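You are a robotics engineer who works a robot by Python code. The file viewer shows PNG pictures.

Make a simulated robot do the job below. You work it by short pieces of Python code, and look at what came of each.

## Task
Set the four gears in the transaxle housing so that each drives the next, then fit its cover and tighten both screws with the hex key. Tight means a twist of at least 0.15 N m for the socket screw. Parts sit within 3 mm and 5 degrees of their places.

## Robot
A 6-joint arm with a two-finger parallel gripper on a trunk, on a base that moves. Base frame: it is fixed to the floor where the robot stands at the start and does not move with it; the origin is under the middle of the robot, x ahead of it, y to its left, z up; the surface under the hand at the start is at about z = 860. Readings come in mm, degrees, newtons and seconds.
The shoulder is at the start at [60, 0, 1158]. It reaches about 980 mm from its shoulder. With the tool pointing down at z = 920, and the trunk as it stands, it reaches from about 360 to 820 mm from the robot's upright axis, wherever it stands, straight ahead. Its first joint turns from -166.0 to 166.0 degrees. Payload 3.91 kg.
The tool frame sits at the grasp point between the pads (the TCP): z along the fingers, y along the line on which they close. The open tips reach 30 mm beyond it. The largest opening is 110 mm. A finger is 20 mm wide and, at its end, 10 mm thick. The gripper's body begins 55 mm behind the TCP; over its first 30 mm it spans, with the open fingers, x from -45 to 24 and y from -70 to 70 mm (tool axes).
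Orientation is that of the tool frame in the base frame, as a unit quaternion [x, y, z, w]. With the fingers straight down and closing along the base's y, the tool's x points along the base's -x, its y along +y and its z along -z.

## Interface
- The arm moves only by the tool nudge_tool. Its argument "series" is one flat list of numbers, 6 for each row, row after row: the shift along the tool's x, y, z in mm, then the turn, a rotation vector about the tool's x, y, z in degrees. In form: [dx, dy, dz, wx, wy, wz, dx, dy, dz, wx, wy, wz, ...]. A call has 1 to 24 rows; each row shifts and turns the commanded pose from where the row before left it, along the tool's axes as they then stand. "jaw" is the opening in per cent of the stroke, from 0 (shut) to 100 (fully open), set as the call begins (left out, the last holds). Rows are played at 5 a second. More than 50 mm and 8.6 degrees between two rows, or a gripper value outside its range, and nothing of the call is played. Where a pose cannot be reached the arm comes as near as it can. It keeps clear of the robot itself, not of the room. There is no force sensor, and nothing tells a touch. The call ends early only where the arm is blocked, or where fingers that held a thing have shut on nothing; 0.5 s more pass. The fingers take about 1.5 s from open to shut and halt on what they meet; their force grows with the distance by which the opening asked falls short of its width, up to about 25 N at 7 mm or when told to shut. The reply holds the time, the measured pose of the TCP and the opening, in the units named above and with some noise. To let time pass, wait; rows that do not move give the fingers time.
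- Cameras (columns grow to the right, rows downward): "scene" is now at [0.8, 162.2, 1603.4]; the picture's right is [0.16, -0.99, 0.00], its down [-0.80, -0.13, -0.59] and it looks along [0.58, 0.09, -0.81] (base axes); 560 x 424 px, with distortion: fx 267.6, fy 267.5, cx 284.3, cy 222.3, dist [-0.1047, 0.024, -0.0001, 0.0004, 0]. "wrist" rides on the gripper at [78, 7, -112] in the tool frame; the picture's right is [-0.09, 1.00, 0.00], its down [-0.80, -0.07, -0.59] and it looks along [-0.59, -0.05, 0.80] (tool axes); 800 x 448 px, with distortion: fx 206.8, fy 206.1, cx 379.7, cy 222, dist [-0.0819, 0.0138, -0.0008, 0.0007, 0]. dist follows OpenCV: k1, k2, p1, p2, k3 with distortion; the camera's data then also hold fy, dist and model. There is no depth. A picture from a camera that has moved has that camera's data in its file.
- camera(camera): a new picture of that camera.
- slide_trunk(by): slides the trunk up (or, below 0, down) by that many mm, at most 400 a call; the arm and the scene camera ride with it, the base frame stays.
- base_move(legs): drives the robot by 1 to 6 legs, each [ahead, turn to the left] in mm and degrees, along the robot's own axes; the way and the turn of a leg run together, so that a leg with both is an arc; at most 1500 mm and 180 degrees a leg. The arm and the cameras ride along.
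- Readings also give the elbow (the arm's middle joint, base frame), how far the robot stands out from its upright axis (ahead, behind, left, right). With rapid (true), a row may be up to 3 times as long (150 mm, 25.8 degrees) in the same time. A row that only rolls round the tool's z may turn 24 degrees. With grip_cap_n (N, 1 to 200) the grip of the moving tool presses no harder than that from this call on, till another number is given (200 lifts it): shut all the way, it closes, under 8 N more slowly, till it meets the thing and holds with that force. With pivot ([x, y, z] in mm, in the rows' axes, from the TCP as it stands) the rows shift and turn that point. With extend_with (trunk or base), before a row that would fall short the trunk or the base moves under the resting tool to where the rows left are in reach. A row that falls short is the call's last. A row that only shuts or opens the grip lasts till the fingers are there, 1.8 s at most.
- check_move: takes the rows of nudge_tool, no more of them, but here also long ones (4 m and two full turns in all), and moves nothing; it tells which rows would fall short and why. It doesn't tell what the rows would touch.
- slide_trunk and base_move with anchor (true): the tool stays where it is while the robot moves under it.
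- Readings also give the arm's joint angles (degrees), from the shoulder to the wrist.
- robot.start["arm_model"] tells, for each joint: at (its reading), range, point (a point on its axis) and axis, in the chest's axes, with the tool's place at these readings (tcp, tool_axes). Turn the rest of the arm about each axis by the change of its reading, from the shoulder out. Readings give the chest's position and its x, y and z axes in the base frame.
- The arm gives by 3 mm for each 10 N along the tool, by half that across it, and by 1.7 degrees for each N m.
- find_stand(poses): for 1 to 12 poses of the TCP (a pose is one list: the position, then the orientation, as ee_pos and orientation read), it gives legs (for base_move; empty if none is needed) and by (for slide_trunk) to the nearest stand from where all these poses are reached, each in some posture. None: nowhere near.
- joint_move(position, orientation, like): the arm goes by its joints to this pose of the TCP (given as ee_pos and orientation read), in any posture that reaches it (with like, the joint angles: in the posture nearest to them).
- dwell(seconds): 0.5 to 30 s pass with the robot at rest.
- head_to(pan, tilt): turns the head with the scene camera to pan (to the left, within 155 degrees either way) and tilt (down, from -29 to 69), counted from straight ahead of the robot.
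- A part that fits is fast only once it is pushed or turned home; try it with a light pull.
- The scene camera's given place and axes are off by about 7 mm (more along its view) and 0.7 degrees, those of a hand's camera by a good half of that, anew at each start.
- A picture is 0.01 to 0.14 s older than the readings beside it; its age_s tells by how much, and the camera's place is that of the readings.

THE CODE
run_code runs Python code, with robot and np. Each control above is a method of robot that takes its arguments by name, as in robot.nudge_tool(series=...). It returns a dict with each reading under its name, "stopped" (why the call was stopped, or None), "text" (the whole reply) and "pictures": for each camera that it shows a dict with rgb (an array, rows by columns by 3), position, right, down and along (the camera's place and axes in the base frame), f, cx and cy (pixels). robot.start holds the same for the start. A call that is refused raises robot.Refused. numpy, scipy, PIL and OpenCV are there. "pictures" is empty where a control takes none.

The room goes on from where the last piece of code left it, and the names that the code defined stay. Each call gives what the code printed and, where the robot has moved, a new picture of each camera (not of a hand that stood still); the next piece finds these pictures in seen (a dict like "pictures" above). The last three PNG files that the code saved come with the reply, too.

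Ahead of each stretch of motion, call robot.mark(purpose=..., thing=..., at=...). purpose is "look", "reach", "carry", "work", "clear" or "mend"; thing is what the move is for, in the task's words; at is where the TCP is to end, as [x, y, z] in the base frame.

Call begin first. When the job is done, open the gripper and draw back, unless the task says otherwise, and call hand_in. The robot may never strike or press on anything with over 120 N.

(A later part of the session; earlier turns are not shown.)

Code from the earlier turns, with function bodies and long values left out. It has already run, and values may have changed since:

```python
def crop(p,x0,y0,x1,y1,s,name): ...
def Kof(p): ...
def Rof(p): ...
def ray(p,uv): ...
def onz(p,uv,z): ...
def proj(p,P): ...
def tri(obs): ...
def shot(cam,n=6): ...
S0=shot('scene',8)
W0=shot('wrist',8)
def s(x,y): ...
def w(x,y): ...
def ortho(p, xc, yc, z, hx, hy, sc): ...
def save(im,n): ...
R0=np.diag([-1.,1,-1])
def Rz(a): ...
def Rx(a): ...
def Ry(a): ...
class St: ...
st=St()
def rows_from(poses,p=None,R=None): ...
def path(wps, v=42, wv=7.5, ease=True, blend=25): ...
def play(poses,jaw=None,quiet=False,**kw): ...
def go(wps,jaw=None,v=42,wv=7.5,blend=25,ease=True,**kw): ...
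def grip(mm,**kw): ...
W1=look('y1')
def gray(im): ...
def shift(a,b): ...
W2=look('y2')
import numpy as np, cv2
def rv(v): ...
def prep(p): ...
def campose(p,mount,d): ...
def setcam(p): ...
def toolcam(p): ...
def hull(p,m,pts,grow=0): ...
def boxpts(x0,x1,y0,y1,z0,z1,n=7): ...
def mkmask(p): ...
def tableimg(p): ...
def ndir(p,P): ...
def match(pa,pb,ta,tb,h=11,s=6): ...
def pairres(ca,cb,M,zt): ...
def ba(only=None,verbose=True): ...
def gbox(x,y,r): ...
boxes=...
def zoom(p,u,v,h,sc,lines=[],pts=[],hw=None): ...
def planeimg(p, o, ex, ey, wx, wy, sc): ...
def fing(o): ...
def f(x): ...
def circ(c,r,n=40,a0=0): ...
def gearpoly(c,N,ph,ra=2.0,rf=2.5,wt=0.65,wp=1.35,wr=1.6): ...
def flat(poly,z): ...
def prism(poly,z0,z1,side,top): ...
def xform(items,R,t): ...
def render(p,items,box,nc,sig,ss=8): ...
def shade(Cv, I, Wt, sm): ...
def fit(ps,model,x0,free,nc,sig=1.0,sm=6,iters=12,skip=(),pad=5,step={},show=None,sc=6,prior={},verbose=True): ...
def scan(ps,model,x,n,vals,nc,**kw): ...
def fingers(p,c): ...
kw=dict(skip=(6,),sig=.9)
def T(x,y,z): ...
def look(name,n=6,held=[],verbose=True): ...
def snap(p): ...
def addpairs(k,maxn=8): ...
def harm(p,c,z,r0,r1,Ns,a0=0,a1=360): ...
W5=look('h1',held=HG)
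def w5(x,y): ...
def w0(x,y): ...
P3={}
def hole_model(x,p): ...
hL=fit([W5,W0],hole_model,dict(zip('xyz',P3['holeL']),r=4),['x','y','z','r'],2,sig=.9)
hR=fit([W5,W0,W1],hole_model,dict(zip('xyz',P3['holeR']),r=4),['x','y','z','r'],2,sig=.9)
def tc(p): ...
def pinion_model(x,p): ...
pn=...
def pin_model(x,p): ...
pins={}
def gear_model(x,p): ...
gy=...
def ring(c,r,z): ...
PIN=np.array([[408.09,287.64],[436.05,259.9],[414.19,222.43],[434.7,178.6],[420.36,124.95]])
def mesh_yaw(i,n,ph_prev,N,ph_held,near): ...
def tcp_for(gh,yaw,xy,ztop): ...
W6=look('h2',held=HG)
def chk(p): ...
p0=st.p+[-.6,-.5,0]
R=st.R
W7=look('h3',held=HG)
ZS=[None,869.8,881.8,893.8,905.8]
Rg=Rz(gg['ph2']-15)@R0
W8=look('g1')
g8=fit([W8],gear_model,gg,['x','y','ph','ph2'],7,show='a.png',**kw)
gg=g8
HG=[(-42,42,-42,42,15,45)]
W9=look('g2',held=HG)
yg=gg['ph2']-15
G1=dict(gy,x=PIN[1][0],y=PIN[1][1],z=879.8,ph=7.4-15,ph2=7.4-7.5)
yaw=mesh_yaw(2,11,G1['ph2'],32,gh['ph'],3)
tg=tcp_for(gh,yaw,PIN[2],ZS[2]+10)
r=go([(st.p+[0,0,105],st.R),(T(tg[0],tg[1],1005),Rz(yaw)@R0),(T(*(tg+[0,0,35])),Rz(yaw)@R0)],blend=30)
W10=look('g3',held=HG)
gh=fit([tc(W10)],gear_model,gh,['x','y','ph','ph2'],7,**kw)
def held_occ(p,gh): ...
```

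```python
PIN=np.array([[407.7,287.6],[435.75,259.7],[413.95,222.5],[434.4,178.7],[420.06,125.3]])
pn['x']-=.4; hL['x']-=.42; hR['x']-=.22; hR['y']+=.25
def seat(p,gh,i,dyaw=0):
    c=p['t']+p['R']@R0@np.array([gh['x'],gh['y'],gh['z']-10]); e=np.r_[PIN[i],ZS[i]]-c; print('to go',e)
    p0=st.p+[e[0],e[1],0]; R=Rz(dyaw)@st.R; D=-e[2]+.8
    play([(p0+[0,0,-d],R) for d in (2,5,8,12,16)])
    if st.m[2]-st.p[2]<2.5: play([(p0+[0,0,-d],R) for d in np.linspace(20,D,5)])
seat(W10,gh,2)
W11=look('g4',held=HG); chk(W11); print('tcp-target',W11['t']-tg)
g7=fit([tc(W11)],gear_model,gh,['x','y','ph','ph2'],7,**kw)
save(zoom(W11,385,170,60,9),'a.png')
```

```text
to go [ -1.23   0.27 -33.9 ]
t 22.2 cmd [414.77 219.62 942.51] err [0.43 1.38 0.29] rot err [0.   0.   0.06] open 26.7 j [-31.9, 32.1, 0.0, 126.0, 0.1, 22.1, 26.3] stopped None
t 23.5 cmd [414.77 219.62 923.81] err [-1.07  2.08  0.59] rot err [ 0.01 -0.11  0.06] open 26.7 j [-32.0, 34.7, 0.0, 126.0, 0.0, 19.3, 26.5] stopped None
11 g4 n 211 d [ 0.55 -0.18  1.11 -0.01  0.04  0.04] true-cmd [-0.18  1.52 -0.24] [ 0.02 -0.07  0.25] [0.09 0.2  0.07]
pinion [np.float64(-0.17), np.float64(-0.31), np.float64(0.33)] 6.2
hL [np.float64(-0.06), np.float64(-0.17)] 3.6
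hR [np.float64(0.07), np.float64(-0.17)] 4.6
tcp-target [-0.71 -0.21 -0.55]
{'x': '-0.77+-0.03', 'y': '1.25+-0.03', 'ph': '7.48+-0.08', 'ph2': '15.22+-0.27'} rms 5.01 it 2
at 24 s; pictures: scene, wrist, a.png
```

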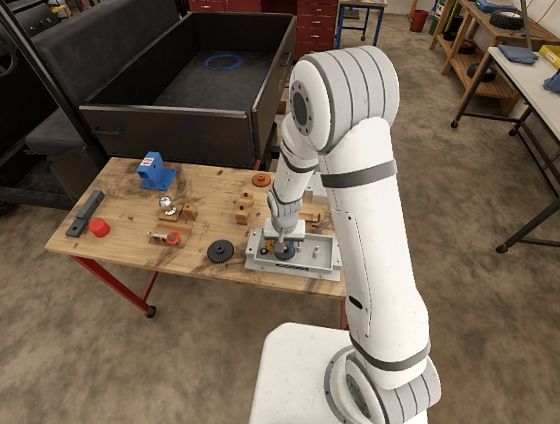

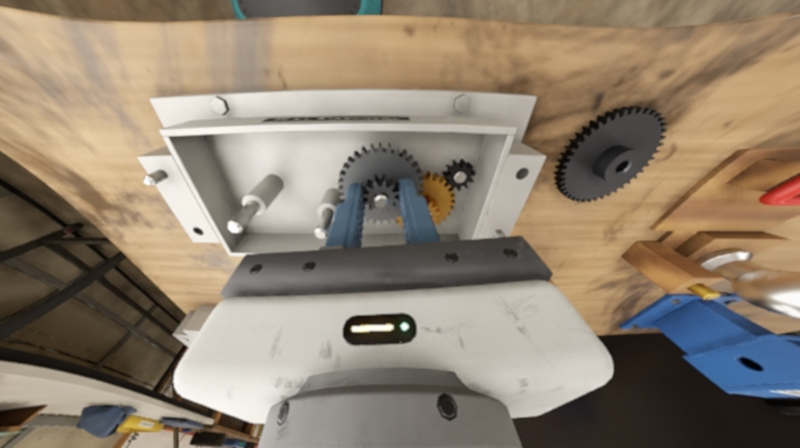

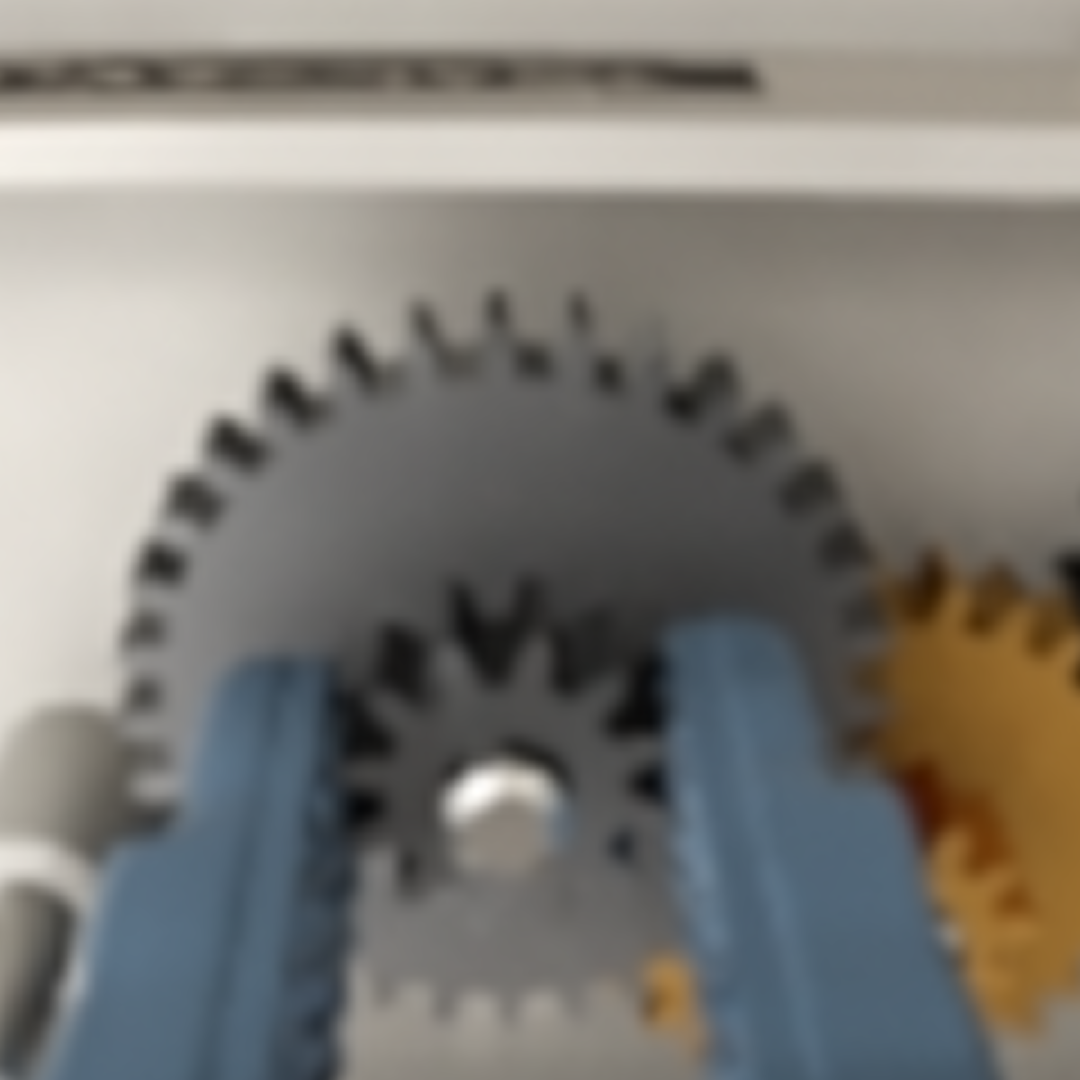

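```python
G2=dict(gg,x=PIN[2][0],y=PIN[2][1],z=891.5,ph=yaw+.25+7.48,ph2=yaw+.25+15.1)
for z in (800,900,1000,1100): print(onz(S0,(255,108),z),onz(S0,(82,106),z))
print(tri([(S0,(255,108)),(W0,(598,326))]),tri([(S0,(255,108)),(W1,(675,370))]))
X,e=tri([(W1,(620.5,227.5)),(W2,(690,249)),(S0,s(427,101))]); print(X,e)
c=onz(W1,(614,220),867.5); print(c)
go_=dict(gg,x=c[0],y=c[1],N=36,n=12,ph=0,ph2=0)
go_=fit([W1,W2],gear_model,go_,['x','y'],7,**kw); go_=scan([W1,W2],gear_model,go_,'ph',np.arange(0,10,1.5),7,**kw)
go_=fit([W1,W2],gear_model,go_,['x','y','ph'],7,show='a.png',**kw)
c=P3['black']; gb=dict(gg,x=c[0],y=c[1],N=42,n=0,rh=14,ph=0,ph2=0,hp=16)
print(harm(W5,c,867.5,40.5,42.5,range(39,46)))
gb=scan([W5],gear_model,gb,'ph',np.arange(0,8.5,1),7,**kw)
gb=fit([W5,W6,W10],gear_model,gb,['x','y','z','ph','rh','hp'],7,show='b.png',**kw)
```

```text
[1334.5   539.05  800.  ] [1257.72 1615.61  800.  ]
[1168.5   492.14  900.  ] [1101.27 1434.71  900.  ]
[1002.49  445.24 1000.  ] [ 944.82 1253.8  1000.  ]
[ 836.48  398.33 1100.  ] [ 788.37 1072.89 1100.  ]
(array([ 809.86,  397.98, 1095.46]), [np.float64(18.183191005242747), np.float64(18.183191005242975)]) (array([ 921.34,  423.45, 1046.46]), [np.float64(2.234584021431775), np.float64(2.2345840214316834)])
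[728.33 370.03 875.81] [np.float64(3.7585029652502615), np.float64(4.248281136607273), np.float64(0.5093185281500087)]
[721.09 359.66 867.5 ]
{'x': '726.34+-0.07', 'y': '363.56+-0.09'} rms 5.57 it 8
{'x': '726.50+-0.06', 'y': '363.43+-0.08', 'ph': '6.43+-0.18'} rms 5.19 it 2
{39: (3.31, -0.61), 40: (4.21, -3.25), 41: (2.57, 0.05), 42: (4.36, -2.65), 43: (1.4, 2.64), 44: (2.53, 1.65), 45: (2.48, -0.65)}
{'x': '393.75+-0.02', 'y': '428.59+-0.08', 'z': '866.49+-0.10', 'ph': '8.08+-0.04', 'rh': '14.22+-0.06', 'hp': '13.45+-0.08'} rms 4.96 it 12
at 24 s; pictures: a.png, b.png
```

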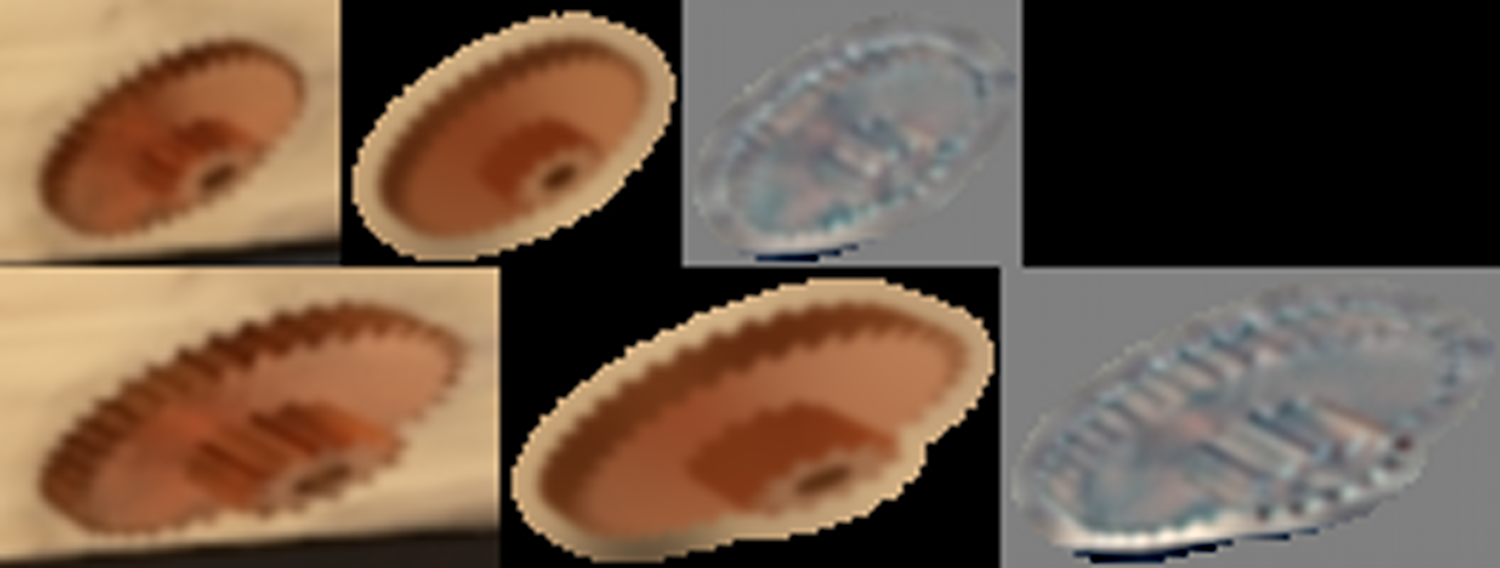

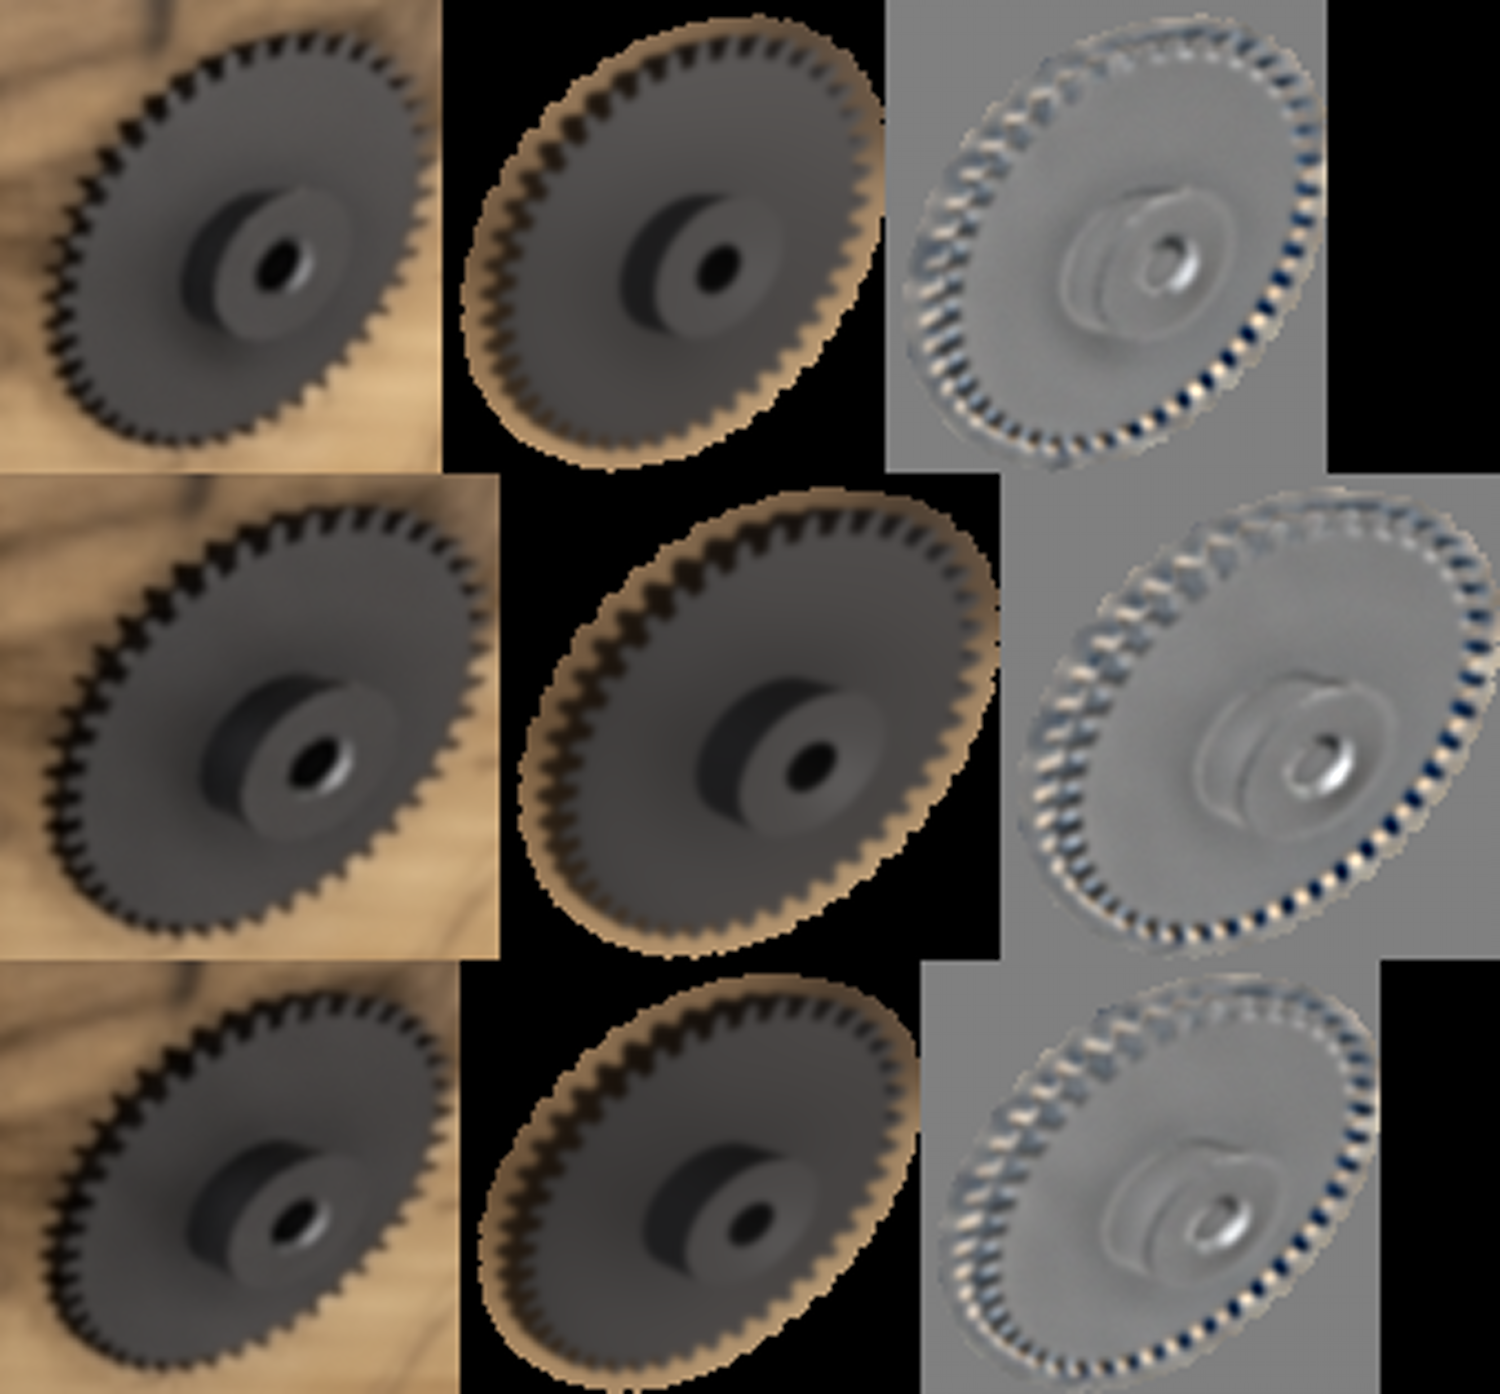

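```python
for N in (41,42,43,44):
    g1=scan([W5],gear_model,dict(gb,N=N),'ph',np.arange(0,360/N,1),7,**kw); print(N,end=' '); g1=fit([W5,W10],gear_model,g1,['x','y','z','ph','rh','hp'],7,**kw)
    if N==41 or g1['rms']<gbest['rms']: gbest=g1
gb=gbest
st.off=np.array([0,1.5,-.5]); Ro=Rz(15)@R0
P=path([(st.p+[0,0,72],st.R),(T(710,355,985),Ro),(T(726.5,363,930),Ro)],blend=30)
t=robot.check_move(series=rows_from(P))['text']; print(t); assert 'every row' in t
robot.mark(purpose='clear',thing='grey gear',at=(st.p+[0,0,70]).tolist())
grip(45)
robot.mark(purpose='reach',thing='orange gear',at=[726,363,900])
r=play(P)
W12=look('o1')
print(harm(W12,(go_['x'],go_['y']),881.3,10.5,12.5,range(9,15)),harm(W12,(go_['x'],go_['y']),867.5,34.5,36.5,range(33,40)))
save(zoom(W12,385,170,60,9),'a.png')
```

```text
41 {'x': '393.42+-0.02', 'y': '427.03+-0.07', 'z': '868.59+-0.09', 'ph': '3.13+-0.04', 'rh': '14.17+-0.06', 'hp': '13.17+-0.09'} rms 4.47 it 5
42 {'x': '393.21+-0.01', 'y': '429.16+-0.05', 'z': '867.37+-0.05', 'ph': '1.40+-0.02', 'rh': '14.54+-0.05', 'hp': '12.22+-0.06'} rms 3.40 it 4
43 {'x': '394.41+-0.02', 'y': '430.35+-0.08', 'z': '866.03+-0.10', 'ph': '5.62+-0.04', 'rh': '14.82+-0.07', 'hp': '12.16+-0.10'} rms 4.61 it 12
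44 {'x': '393.54+-0.03', 'y': '431.38+-0.10', 'z': '863.41+-0.12', 'ph': '4.86+-0.05', 'rh': '14.58+-0.08', 'hp': '13.61+-0.11'} rms 5.27 it 12
every row is in reach
t 24.3 cmd [414.77 219.62 923.81] err [-1.27  1.28 -0.61] rot err [ 0.01 -0.11  0.06] open 44.6 j [-32.0, 34.7, 0.0, 126.1, 0.0, 19.3, 26.5] stopped None
t 27.3 cmd [726.5 361.5 930.5] err [ 0.2  2.2 -1. ] rot err [ 0.07  0.36 -0.3 ] open 44.6 j [-28.6, 76.0, 0.0, 32.8, 0.2, 71.5, 13.7] stopped None
12 o1 n 25 d [-0.55  0.71 -0.27  0.01  0.01 -0.02] true-cmd [-0.49  2.36 -0.27] [ 0.07  0.31 -0.09] [0.17 0.28 0.55]
{9: (0.59, 7.52), 10: (0.29, -6.9), 11: (2.24, 14.91), 12: (2.41, 7.34), 13: (4.72, -4.19), 14: (1.73, 7.09)} {33: (1.35, -4.81), 34: (1.52, 3.97), 35: (5.85, 0.83), 36: (4.46, -3.87), 37: (1.7, 1.63), 38: (2.06, 1.49), 39: (1.77, -2.75)}
at 27 s; pictures: scene, wrist, a.png
```

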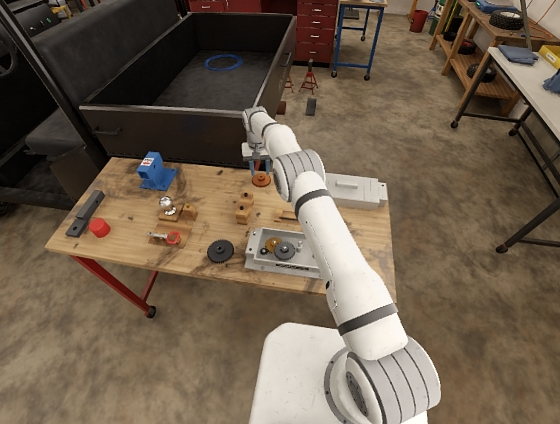

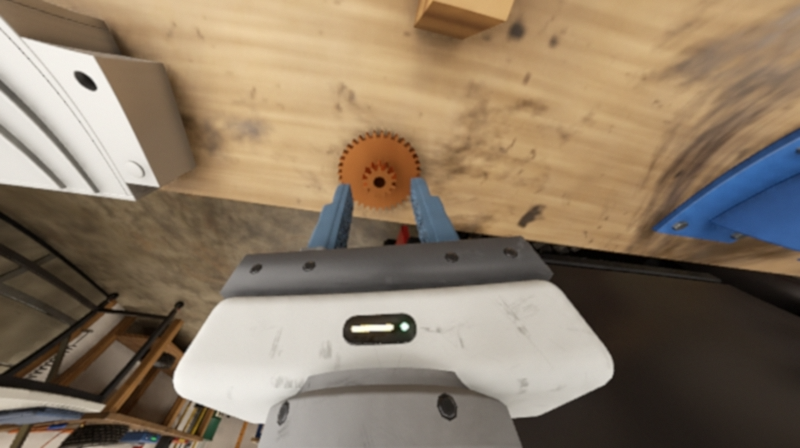

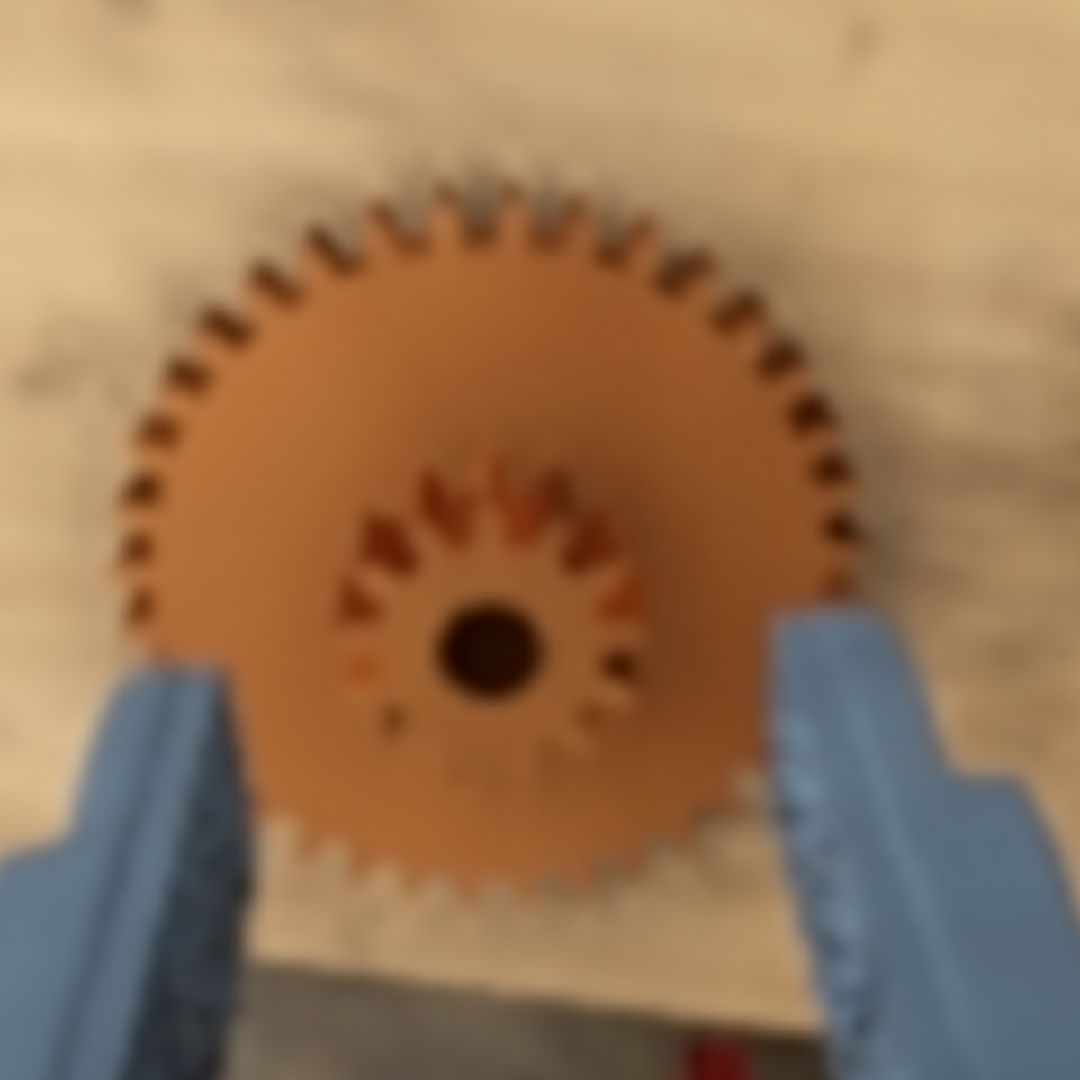

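```python
res=[]
for N in (35,36,37):
    for ph in np.arange(3)*120/N:
        res.append(fit([W12],gear_model,dict(go_,N=N,n=13,ph2=-4.2,ph=ph),['x','y','ph','ph2'],7,verbose=False,**kw))
print([(a['N'],round(a['rms'],2)) for a in res])
go_=fit([W12],gear_model,min(res,key=lambda a:a['rms']),['x','y','z','ph','ph2'],7,show='a.png',**kw); print(go_['N'],W12['t'])
print([round(go_['ph2']+90+k*360/26,1) for k in range(-8,-3)])
```

```text
[(35, np.float64(4.64)), (35, np.float64(4.67)), (35, np.float64(4.64)), (36, np.float64(3.71)), (36, np.float64(3.71)), (36, np.float64(3.71)), (37, np.float64(4.53)), (37, np.float64(4.55)), (37, np.float64(4.69))]
{'x': '726.38+-0.06', 'y': '363.93+-0.03', 'z': '867.90+-0.14', 'ph': '6.38+-0.05', 'ph2': '-3.82+-0.25'} rms 3.70 it 4
36 [726.01 363.86 930.23]
[np.float64(-24.6), np.float64(-10.7), np.float64(3.1), np.float64(16.9), np.float64(30.8)]
at 27 s; pictures: a.png
```

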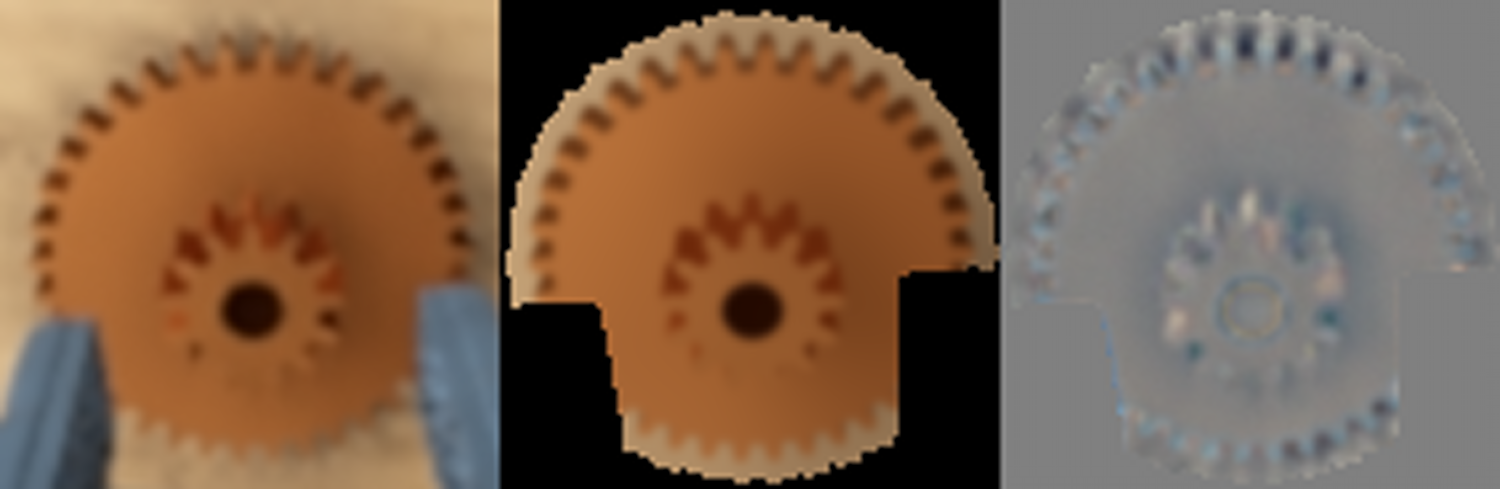

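```python
st.off=W12['t']-st.p; yg=16.9; Ro=Rz(yg)@R0
robot.mark(purpose='reach',thing='orange gear',at=[go_['x'],go_['y'],900])
r=go([(T(go_['x']+.3,go_['y']-1.1,900.2),Ro)],v=16); r=grip(0)
HG=[(-46,46,-46,46,15,45)]
W13=look('o2',held=HG)
gh=fit([tc(W13)],gear_model,dict(go_,x=0,y=1.1,z=go_['z']-W13['t'][2],ph=go_['ph']-yg,ph2=go_['ph2']-yg),['x','y','ph','ph2'],7,**kw); print(gh['z'])
assert 25<r['opening']<31 and gh['rms']<8
boxes.pop('orange'); ZS=[None,869.8,881.3,893.3,905.3]
yaw=mesh_yaw(3,12,G2['ph2'],36,gh['ph'],8); print(yaw)
st.off=np.array([-.5,1.7,0.]); tg=tcp_for(gh,yaw,PIN[3],ZS[3]+10); print(tg)
robot.mark(purpose='carry',thing='orange gear',at=tg.tolist())
r=go([(st.p+[-5,-3,85],st.R),(T(tg[0],tg[1],1012),Rz(yaw)@R0),(T(*(tg+[0,0,35])),Rz(yaw)@R0)],blend=30)
W14=look('o3',held=HG); chk(W14); print('tcp-target',W14['t']-tg)
gh=fit([tc(W14)],gear_model,gh,['x','y','ph','ph2'],7,**kw)
G2b=fit([W14],lambda x,p:gear_model(x,p)+held_occ(p,gh),G2,['x','y','z','ph','ph2'],7,show='b.png',**kw)
print(G2['ph'],G2['ph2'])
save(zoom(W14,385,150,80,7),'a.png')
```

```text
t 28.1 cmd [727.17 360.48 900.47] err [-1.57  1.32 -0.87] rot err [-0.15  0.21  0.12] open 44.6 j [-28.6, 78.2, 0.0, 32.8, 0.1, 69.1, 11.6] stopped None
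t 28.9 cmd [727.17 360.48 900.47] err [-1.87  1.42 -0.77] rot err [-0.13  0.1   0.12] open 28.9 j [-28.6, 78.1, 0.0, 33.1, 0.0, 69.0, 11.6] stopped None
13 o2 n 80 d [-0.15  0.43  0.81  0.02 -0.02 -0.04] true-cmd [-1.78  2.28 -0.55] [0.   0.12 0.17] [0.06 0.1  0.08]
{'x': '0.69+-0.02', 'y': '1.09+-0.02', 'ph': '-10.68+-0.05', 'ph2': '-20.60+-0.25'} rms 4.07 it 2
-32.02151402275524
12.153891946809665
[433.96 177.49 935.32]
t 31.8 cmd [434.46 175.79 970.32] err [-1.36  0.91  0.98] rot err [ 0.1   0.13 -0.11] open 28.9 j [-25.3, 27.7, 0.0, 126.9, 0.5, 25.5, 12.9] stopped None
14 o3 n 373 d [-1.04 -0.99 -0.17  0.06  0.03 -0.08] true-cmd [-0.87  1.05  1.37] [ 0.21  0.08 -0.11] [0.08 0.13 0.05]
pinion [np.float64(-0.07), np.float64(-0.25), np.float64(0.67)] 5.7
hL [np.float64(0.06), np.float64(-0.2)] 2.7
hR [np.float64(-0.02), np.float64(-0.17)] 4.3
tcp-target [-0.37 -0.65 36.37]
{'x': '0.74+-0.03', 'y': '1.08+-0.03', 'ph': '-10.77+-0.06', 'ph2': '-20.64+-0.27'} rms 4.96 it 1
{'x': '413.66+-0.09', 'y': '222.19+-0.12', 'z': '891.63+-0.34', 'ph': '13.06+-0.12', 'ph2': '20.88+-0.40'} rms 4.56 it 12
13.05620991170818 20.676209911708177
at 32 s; pictures: scene, wrist, b.png, a.png
```

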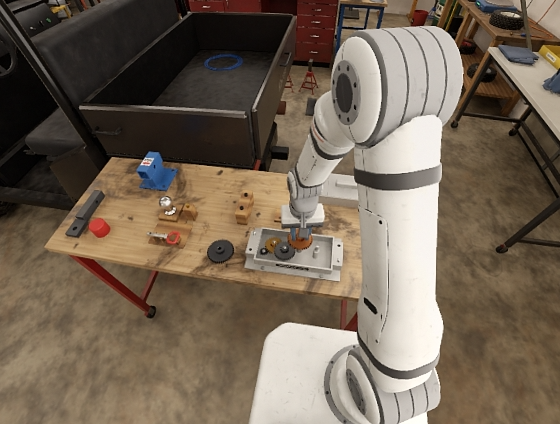

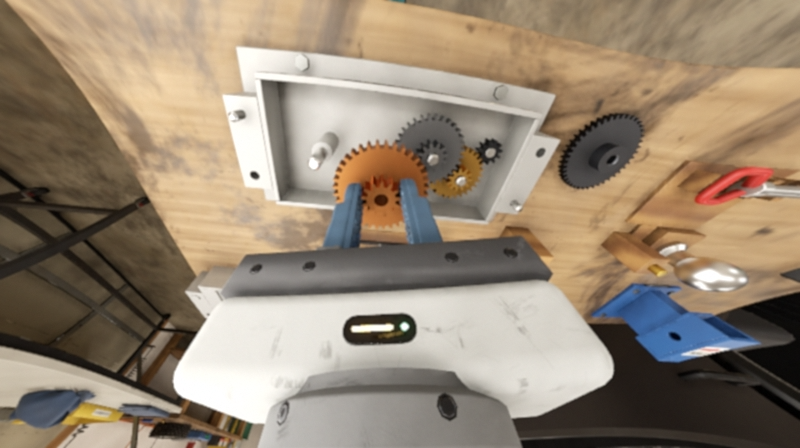

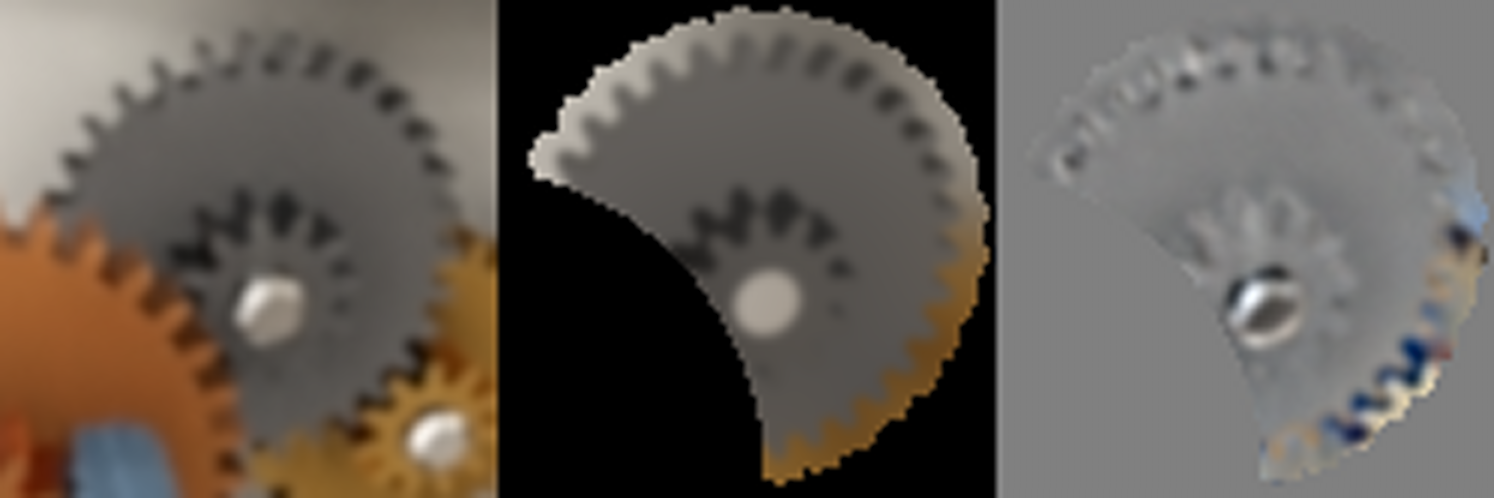

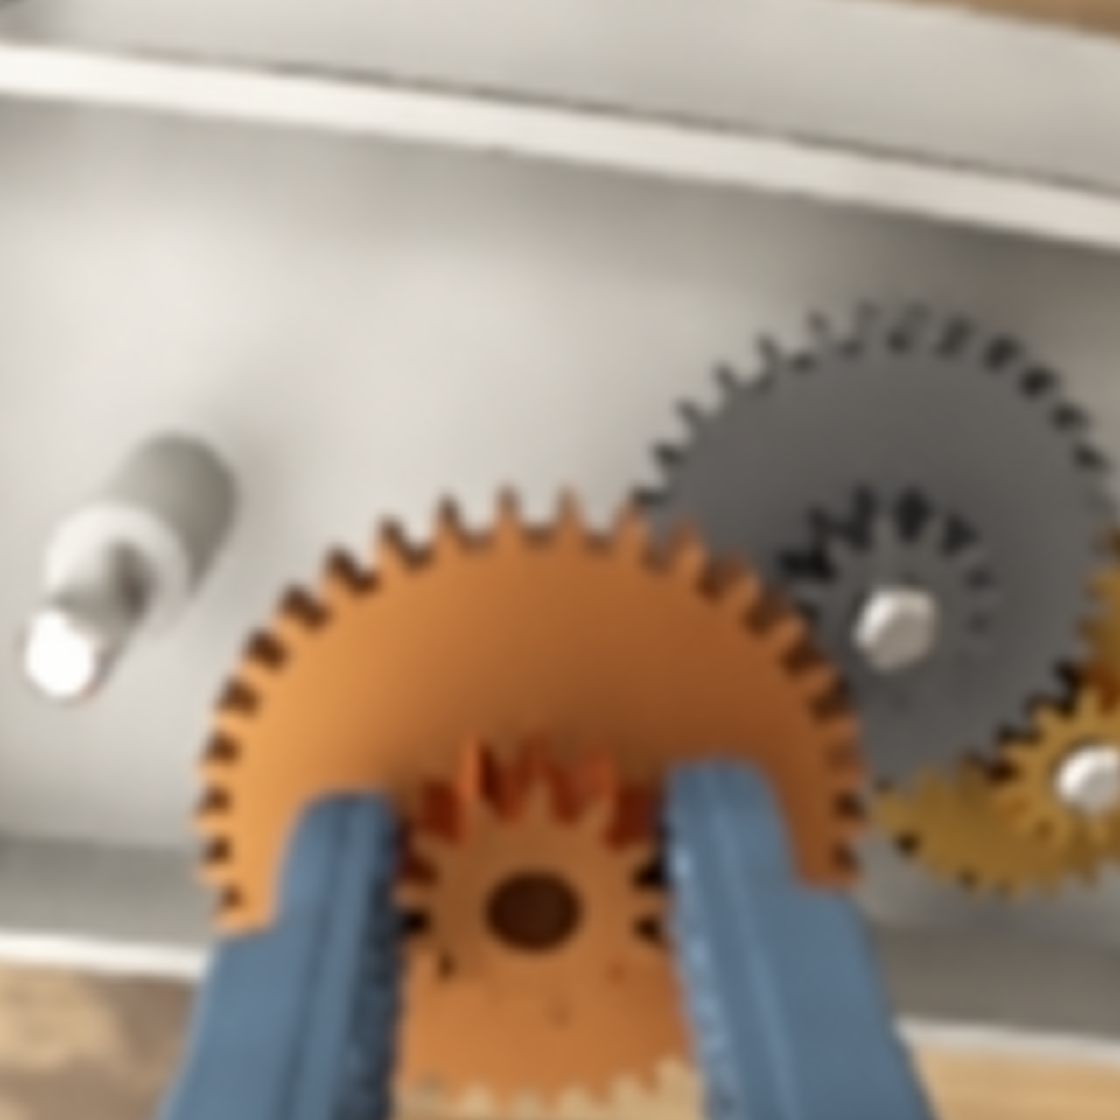

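```python
PIN[:,1]-=.2
seat(W14,gh,3)
W15=look('o4',held=HG); print('tcp-target',W15['t']-tg)
g7=fit([tc(W15)],gear_model,gh,['x','y','ph','ph2'],7,**kw)
save(zoom(W15,385,170,60,9),'a.png')
```

```text
to go [  0.37   0.29 -36.37]
t 33.2 cmd [434.83 176.08 954.32] err [-1.93  1.52 -0.62] rot err [ 0.1   0.13 -0.11] open 28.9 j [-25.3, 30.1, 0.0, 126.8, 0.5, 23.2, 12.8] stopped None
t 34.5 cmd [434.83 176.08 933.15] err [-2.63  2.52  1.65] rot err [-0.01  0.11 -0.11] open 28.9 j [-25.3, 32.9, 0.0, 126.6, 0.4, 20.5, 12.9] stopped None
15 o4 n 430 d [ 1.14  0.15  1.1   0.05 -0.06  0.04] true-cmd [-0.6   1.07  1.69] [ 0.14  0.07 -0.09] [0.06 0.11 0.06]
tcp-target [ 0.27 -0.34 -0.49]
{'x': '0.79+-0.03', 'y': '1.08+-0.03', 'ph': '-10.77+-0.06', 'ph2': '-20.31+-0.34'} rms 5.53 it 1
at 35 s; pictures: scene, wrist, a.png
```

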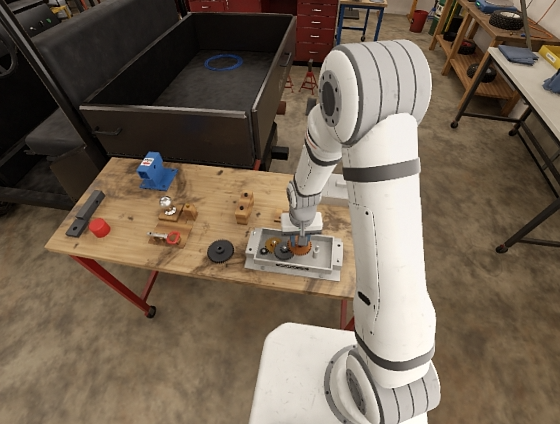

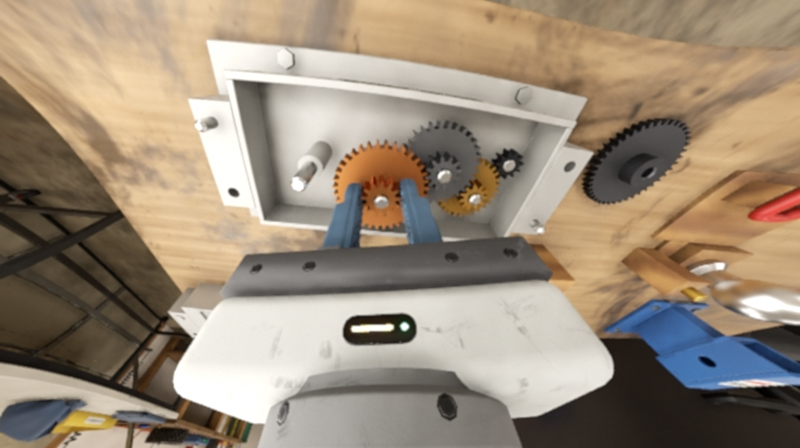

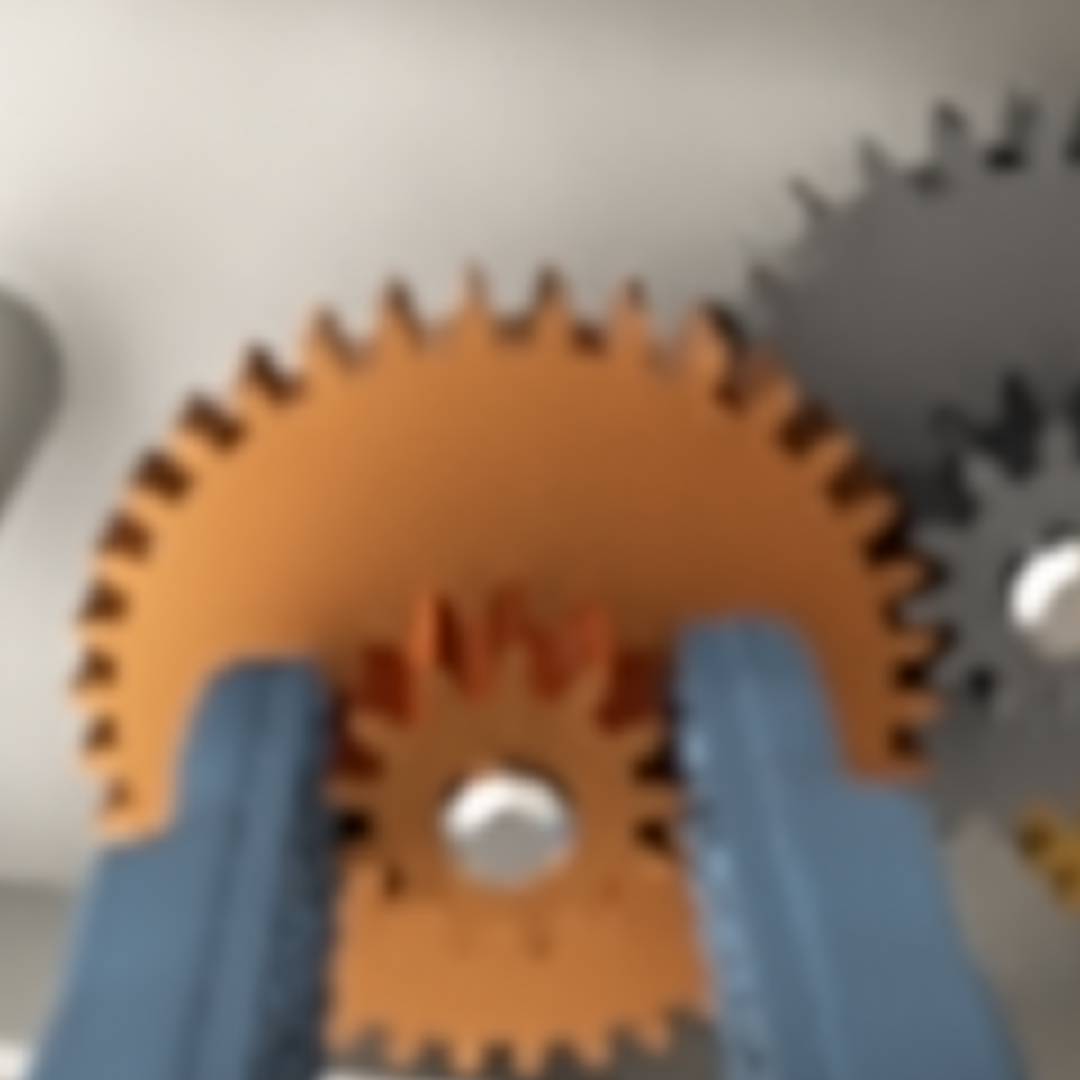

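```python
G3=dict(go_,x=PIN[3][0],y=PIN[3][1],z=903,ph=yaw-.1-10.77,ph2=yaw-.1-20.6)
robot.mark(purpose='clear',thing='orange gear',at=(st.p+[0,0,60]).tolist())
grip(47)
robot.mark(purpose='reach',thing='black gear',at=[gb['x'],gb['y'],900])
st.off=np.array([-.5,1.5,0]); yg=15; Rb=Rz(yg)@R0
r=go([(st.p+[0,0,62],st.R),(T(gb['x'],gb['y']-1,990),Rb),(T(gb['x'],gb['y']-1,928),Rb)],blend=30)
W16=look('b1')
gb=fit([W16],gear_model,gb,['x','y','z','ph'],7,show='a.png',**kw); print(W16['t'])
```

```text
t 35.3 cmd [434.83 176.08 933.15] err [-2.13  2.82  1.65] rot err [ 0.11  0.01 -0.22] open 47.0 j [-25.3, 32.9, 0.0, 126.6, 0.2, 20.5, 13.2] stopped None
t 37.8 cmd [393.71 426.66 928.  ] err [-3.21  1.54 -1.1 ] rot err [ 0.   0.  -0.3] open 47.0 j [-52.3, 44.0, 0.0, 102.2, 0.0, 33.7, 37.5] stopped None
16 b1 n 29 d [-0.13  0.15  0.56  0.02  0.   -0.06] true-cmd [-1.53  3.12 -0.68] [-0.03  0.03 -0.14] [0.19 0.38 0.34]
{'x': '393.28+-0.04', 'y': '429.12+-0.02', 'z': '867.44+-0.10', 'ph': '1.41+-0.04'} rms 3.24 it 1
[392.19 429.78 927.32]
at 38 s; pictures: scene, wrist, a.png
```

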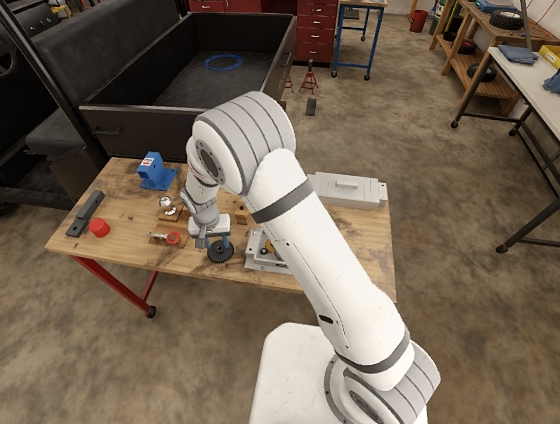

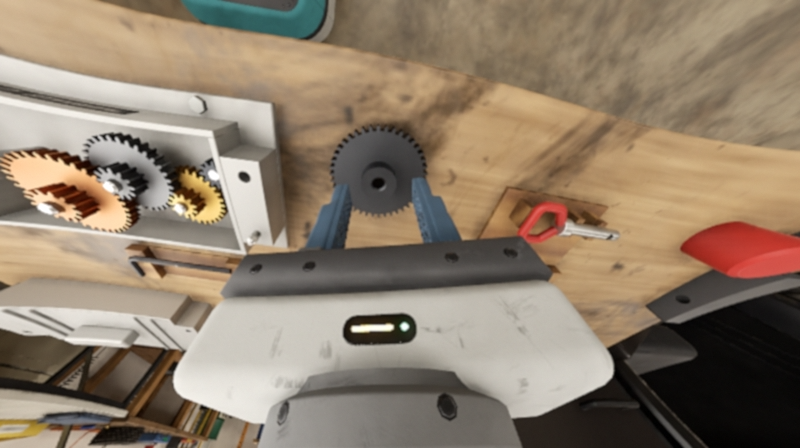

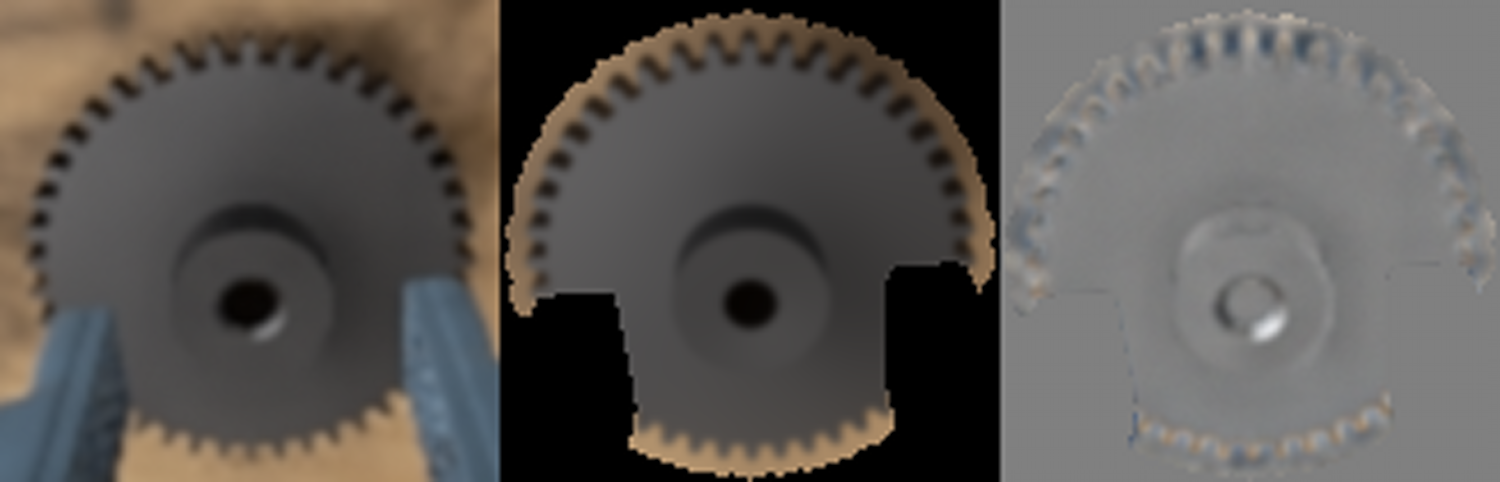

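```python
st.off=W16['t']-st.p
robot.mark(purpose='reach',thing='black gear',at=[gb['x'],gb['y'],899])
r=go([(T(gb['x']+.3,gb['y']-1.1,899.2),Rb)],v=16); r=grip(0)
HG=[(-52,52,-52,52,15,45)]
W17=look('b2',held=HG)
gh=fit([tc(W17)],gear_model,dict(gb,x=0,y=1.1,z=gb['z']-W17['t'][2],ph=gb['ph']-yg),['x','y','ph'],7,**kw); print(gh['z'])
assert 25<r['opening']<32 and gh['rms']<8
boxes.pop('black'); ZS[4]=904.8
yaw=mesh_yaw(4,13,G3['ph2'],42,gh['ph'],3); print(yaw)
st.off=np.array([-.3,1.7,0.]); tg=tcp_for(gh,yaw,PIN[4],ZS[4]+10); print(tg)
robot.mark(purpose='carry',thing='black gear',at=tg.tolist())
r=go([(st.p+[0,0,105],st.R),(T(tg[0],tg[1],1015),Rz(yaw)@R0),(T(*(tg+[0,0,36])),Rz(yaw)@R0)],blend=28,v=38)
W18=look('b3',held=HG); chk(W18); print('tcp-target',W18['t']-tg)
gh=fit([tc(W18)],gear_model,gh,['x','y','ph'],7,show='c.png',**kw)
G3b=fit([W18],lambda x,p:gear_model(x,p)+held_occ(p,gh),G3,['x','y','z','ph','ph2'],7,**kw)
print(G3['ph'],G3['ph2'])
save(zoom(W18,385,160,80,7),'a.png')
```

```text
t 38.7 cmd [395.1  424.9  899.88] err [-1.5   0.1   0.52] rot err [ 0.   0.  -0.3] open 47.0 j [-52.0, 47.1, 0.0, 102.0, 0.0, 30.9, 37.2] stopped None
t 39.5 cmd [395.1  424.9  899.88] err [-1.4  -0.1   0.72] rot err [ 0.   0.  -0.3] open 29.6 j [-51.9, 47.0, 0.0, 102.0, -0.1, 30.9, 37.2] stopped None
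17 b2 n 40 d [ 1.08  0.58  0.01 -0.01 -0.01 -0.02] true-cmd [-1.11  1.3  -0.02] [ 0.03 -0.11 -0.22] [0.19 0.35 0.42]
{'x': '-0.14+-0.02', 'y': '1.19+-0.02', 'ph': '-13.38+-0.03'} rms 3.53 it 1
-32.42081437224499
2.770798427542772
[420.26 123.92 947.22]
t 42.7 cmd [420.56 122.22 983.22] err [-1.36 -0.02 -0.22] rot err [-0.01  0.23 -0.14] open 29.6 j [-18.8, 23.5, 0.0, 132.5, 0.4, 24.2, 15.8] stopped None
18 b3 n 479 d [-0.69  1.25  0.44 -0.06 -0.08  0.06] true-cmd [-1.66  0.39 -1.51] [ 0.12  0.15 -0.05] [0.1  0.1  0.08]
pinion [np.float64(-0.18), np.float64(-0.36), np.float64(0.83)] 6.7
hL [np.float64(-0.11), np.float64(-0.41)] 2.9
hR [np.float64(-0.16), np.float64(-0.21)] 4.0
tcp-target [-1.36 -1.31 34.49]
{'x': '0.01+-0.02', 'y': '1.20+-0.02', 'ph': '-13.43+-0.04'} rms 4.31 it 1
{'x': '435.05+-0.14', 'y': '178.66+-0.13', 'z': '901.94+-0.32', 'ph': '1.50+-0.13', 'ph2': '-7.82+-0.58'} rms 4.59 it 4
1.283891946809666 -8.546108053190336
at 43 s; pictures: scene, wrist, c.png, a.png
```

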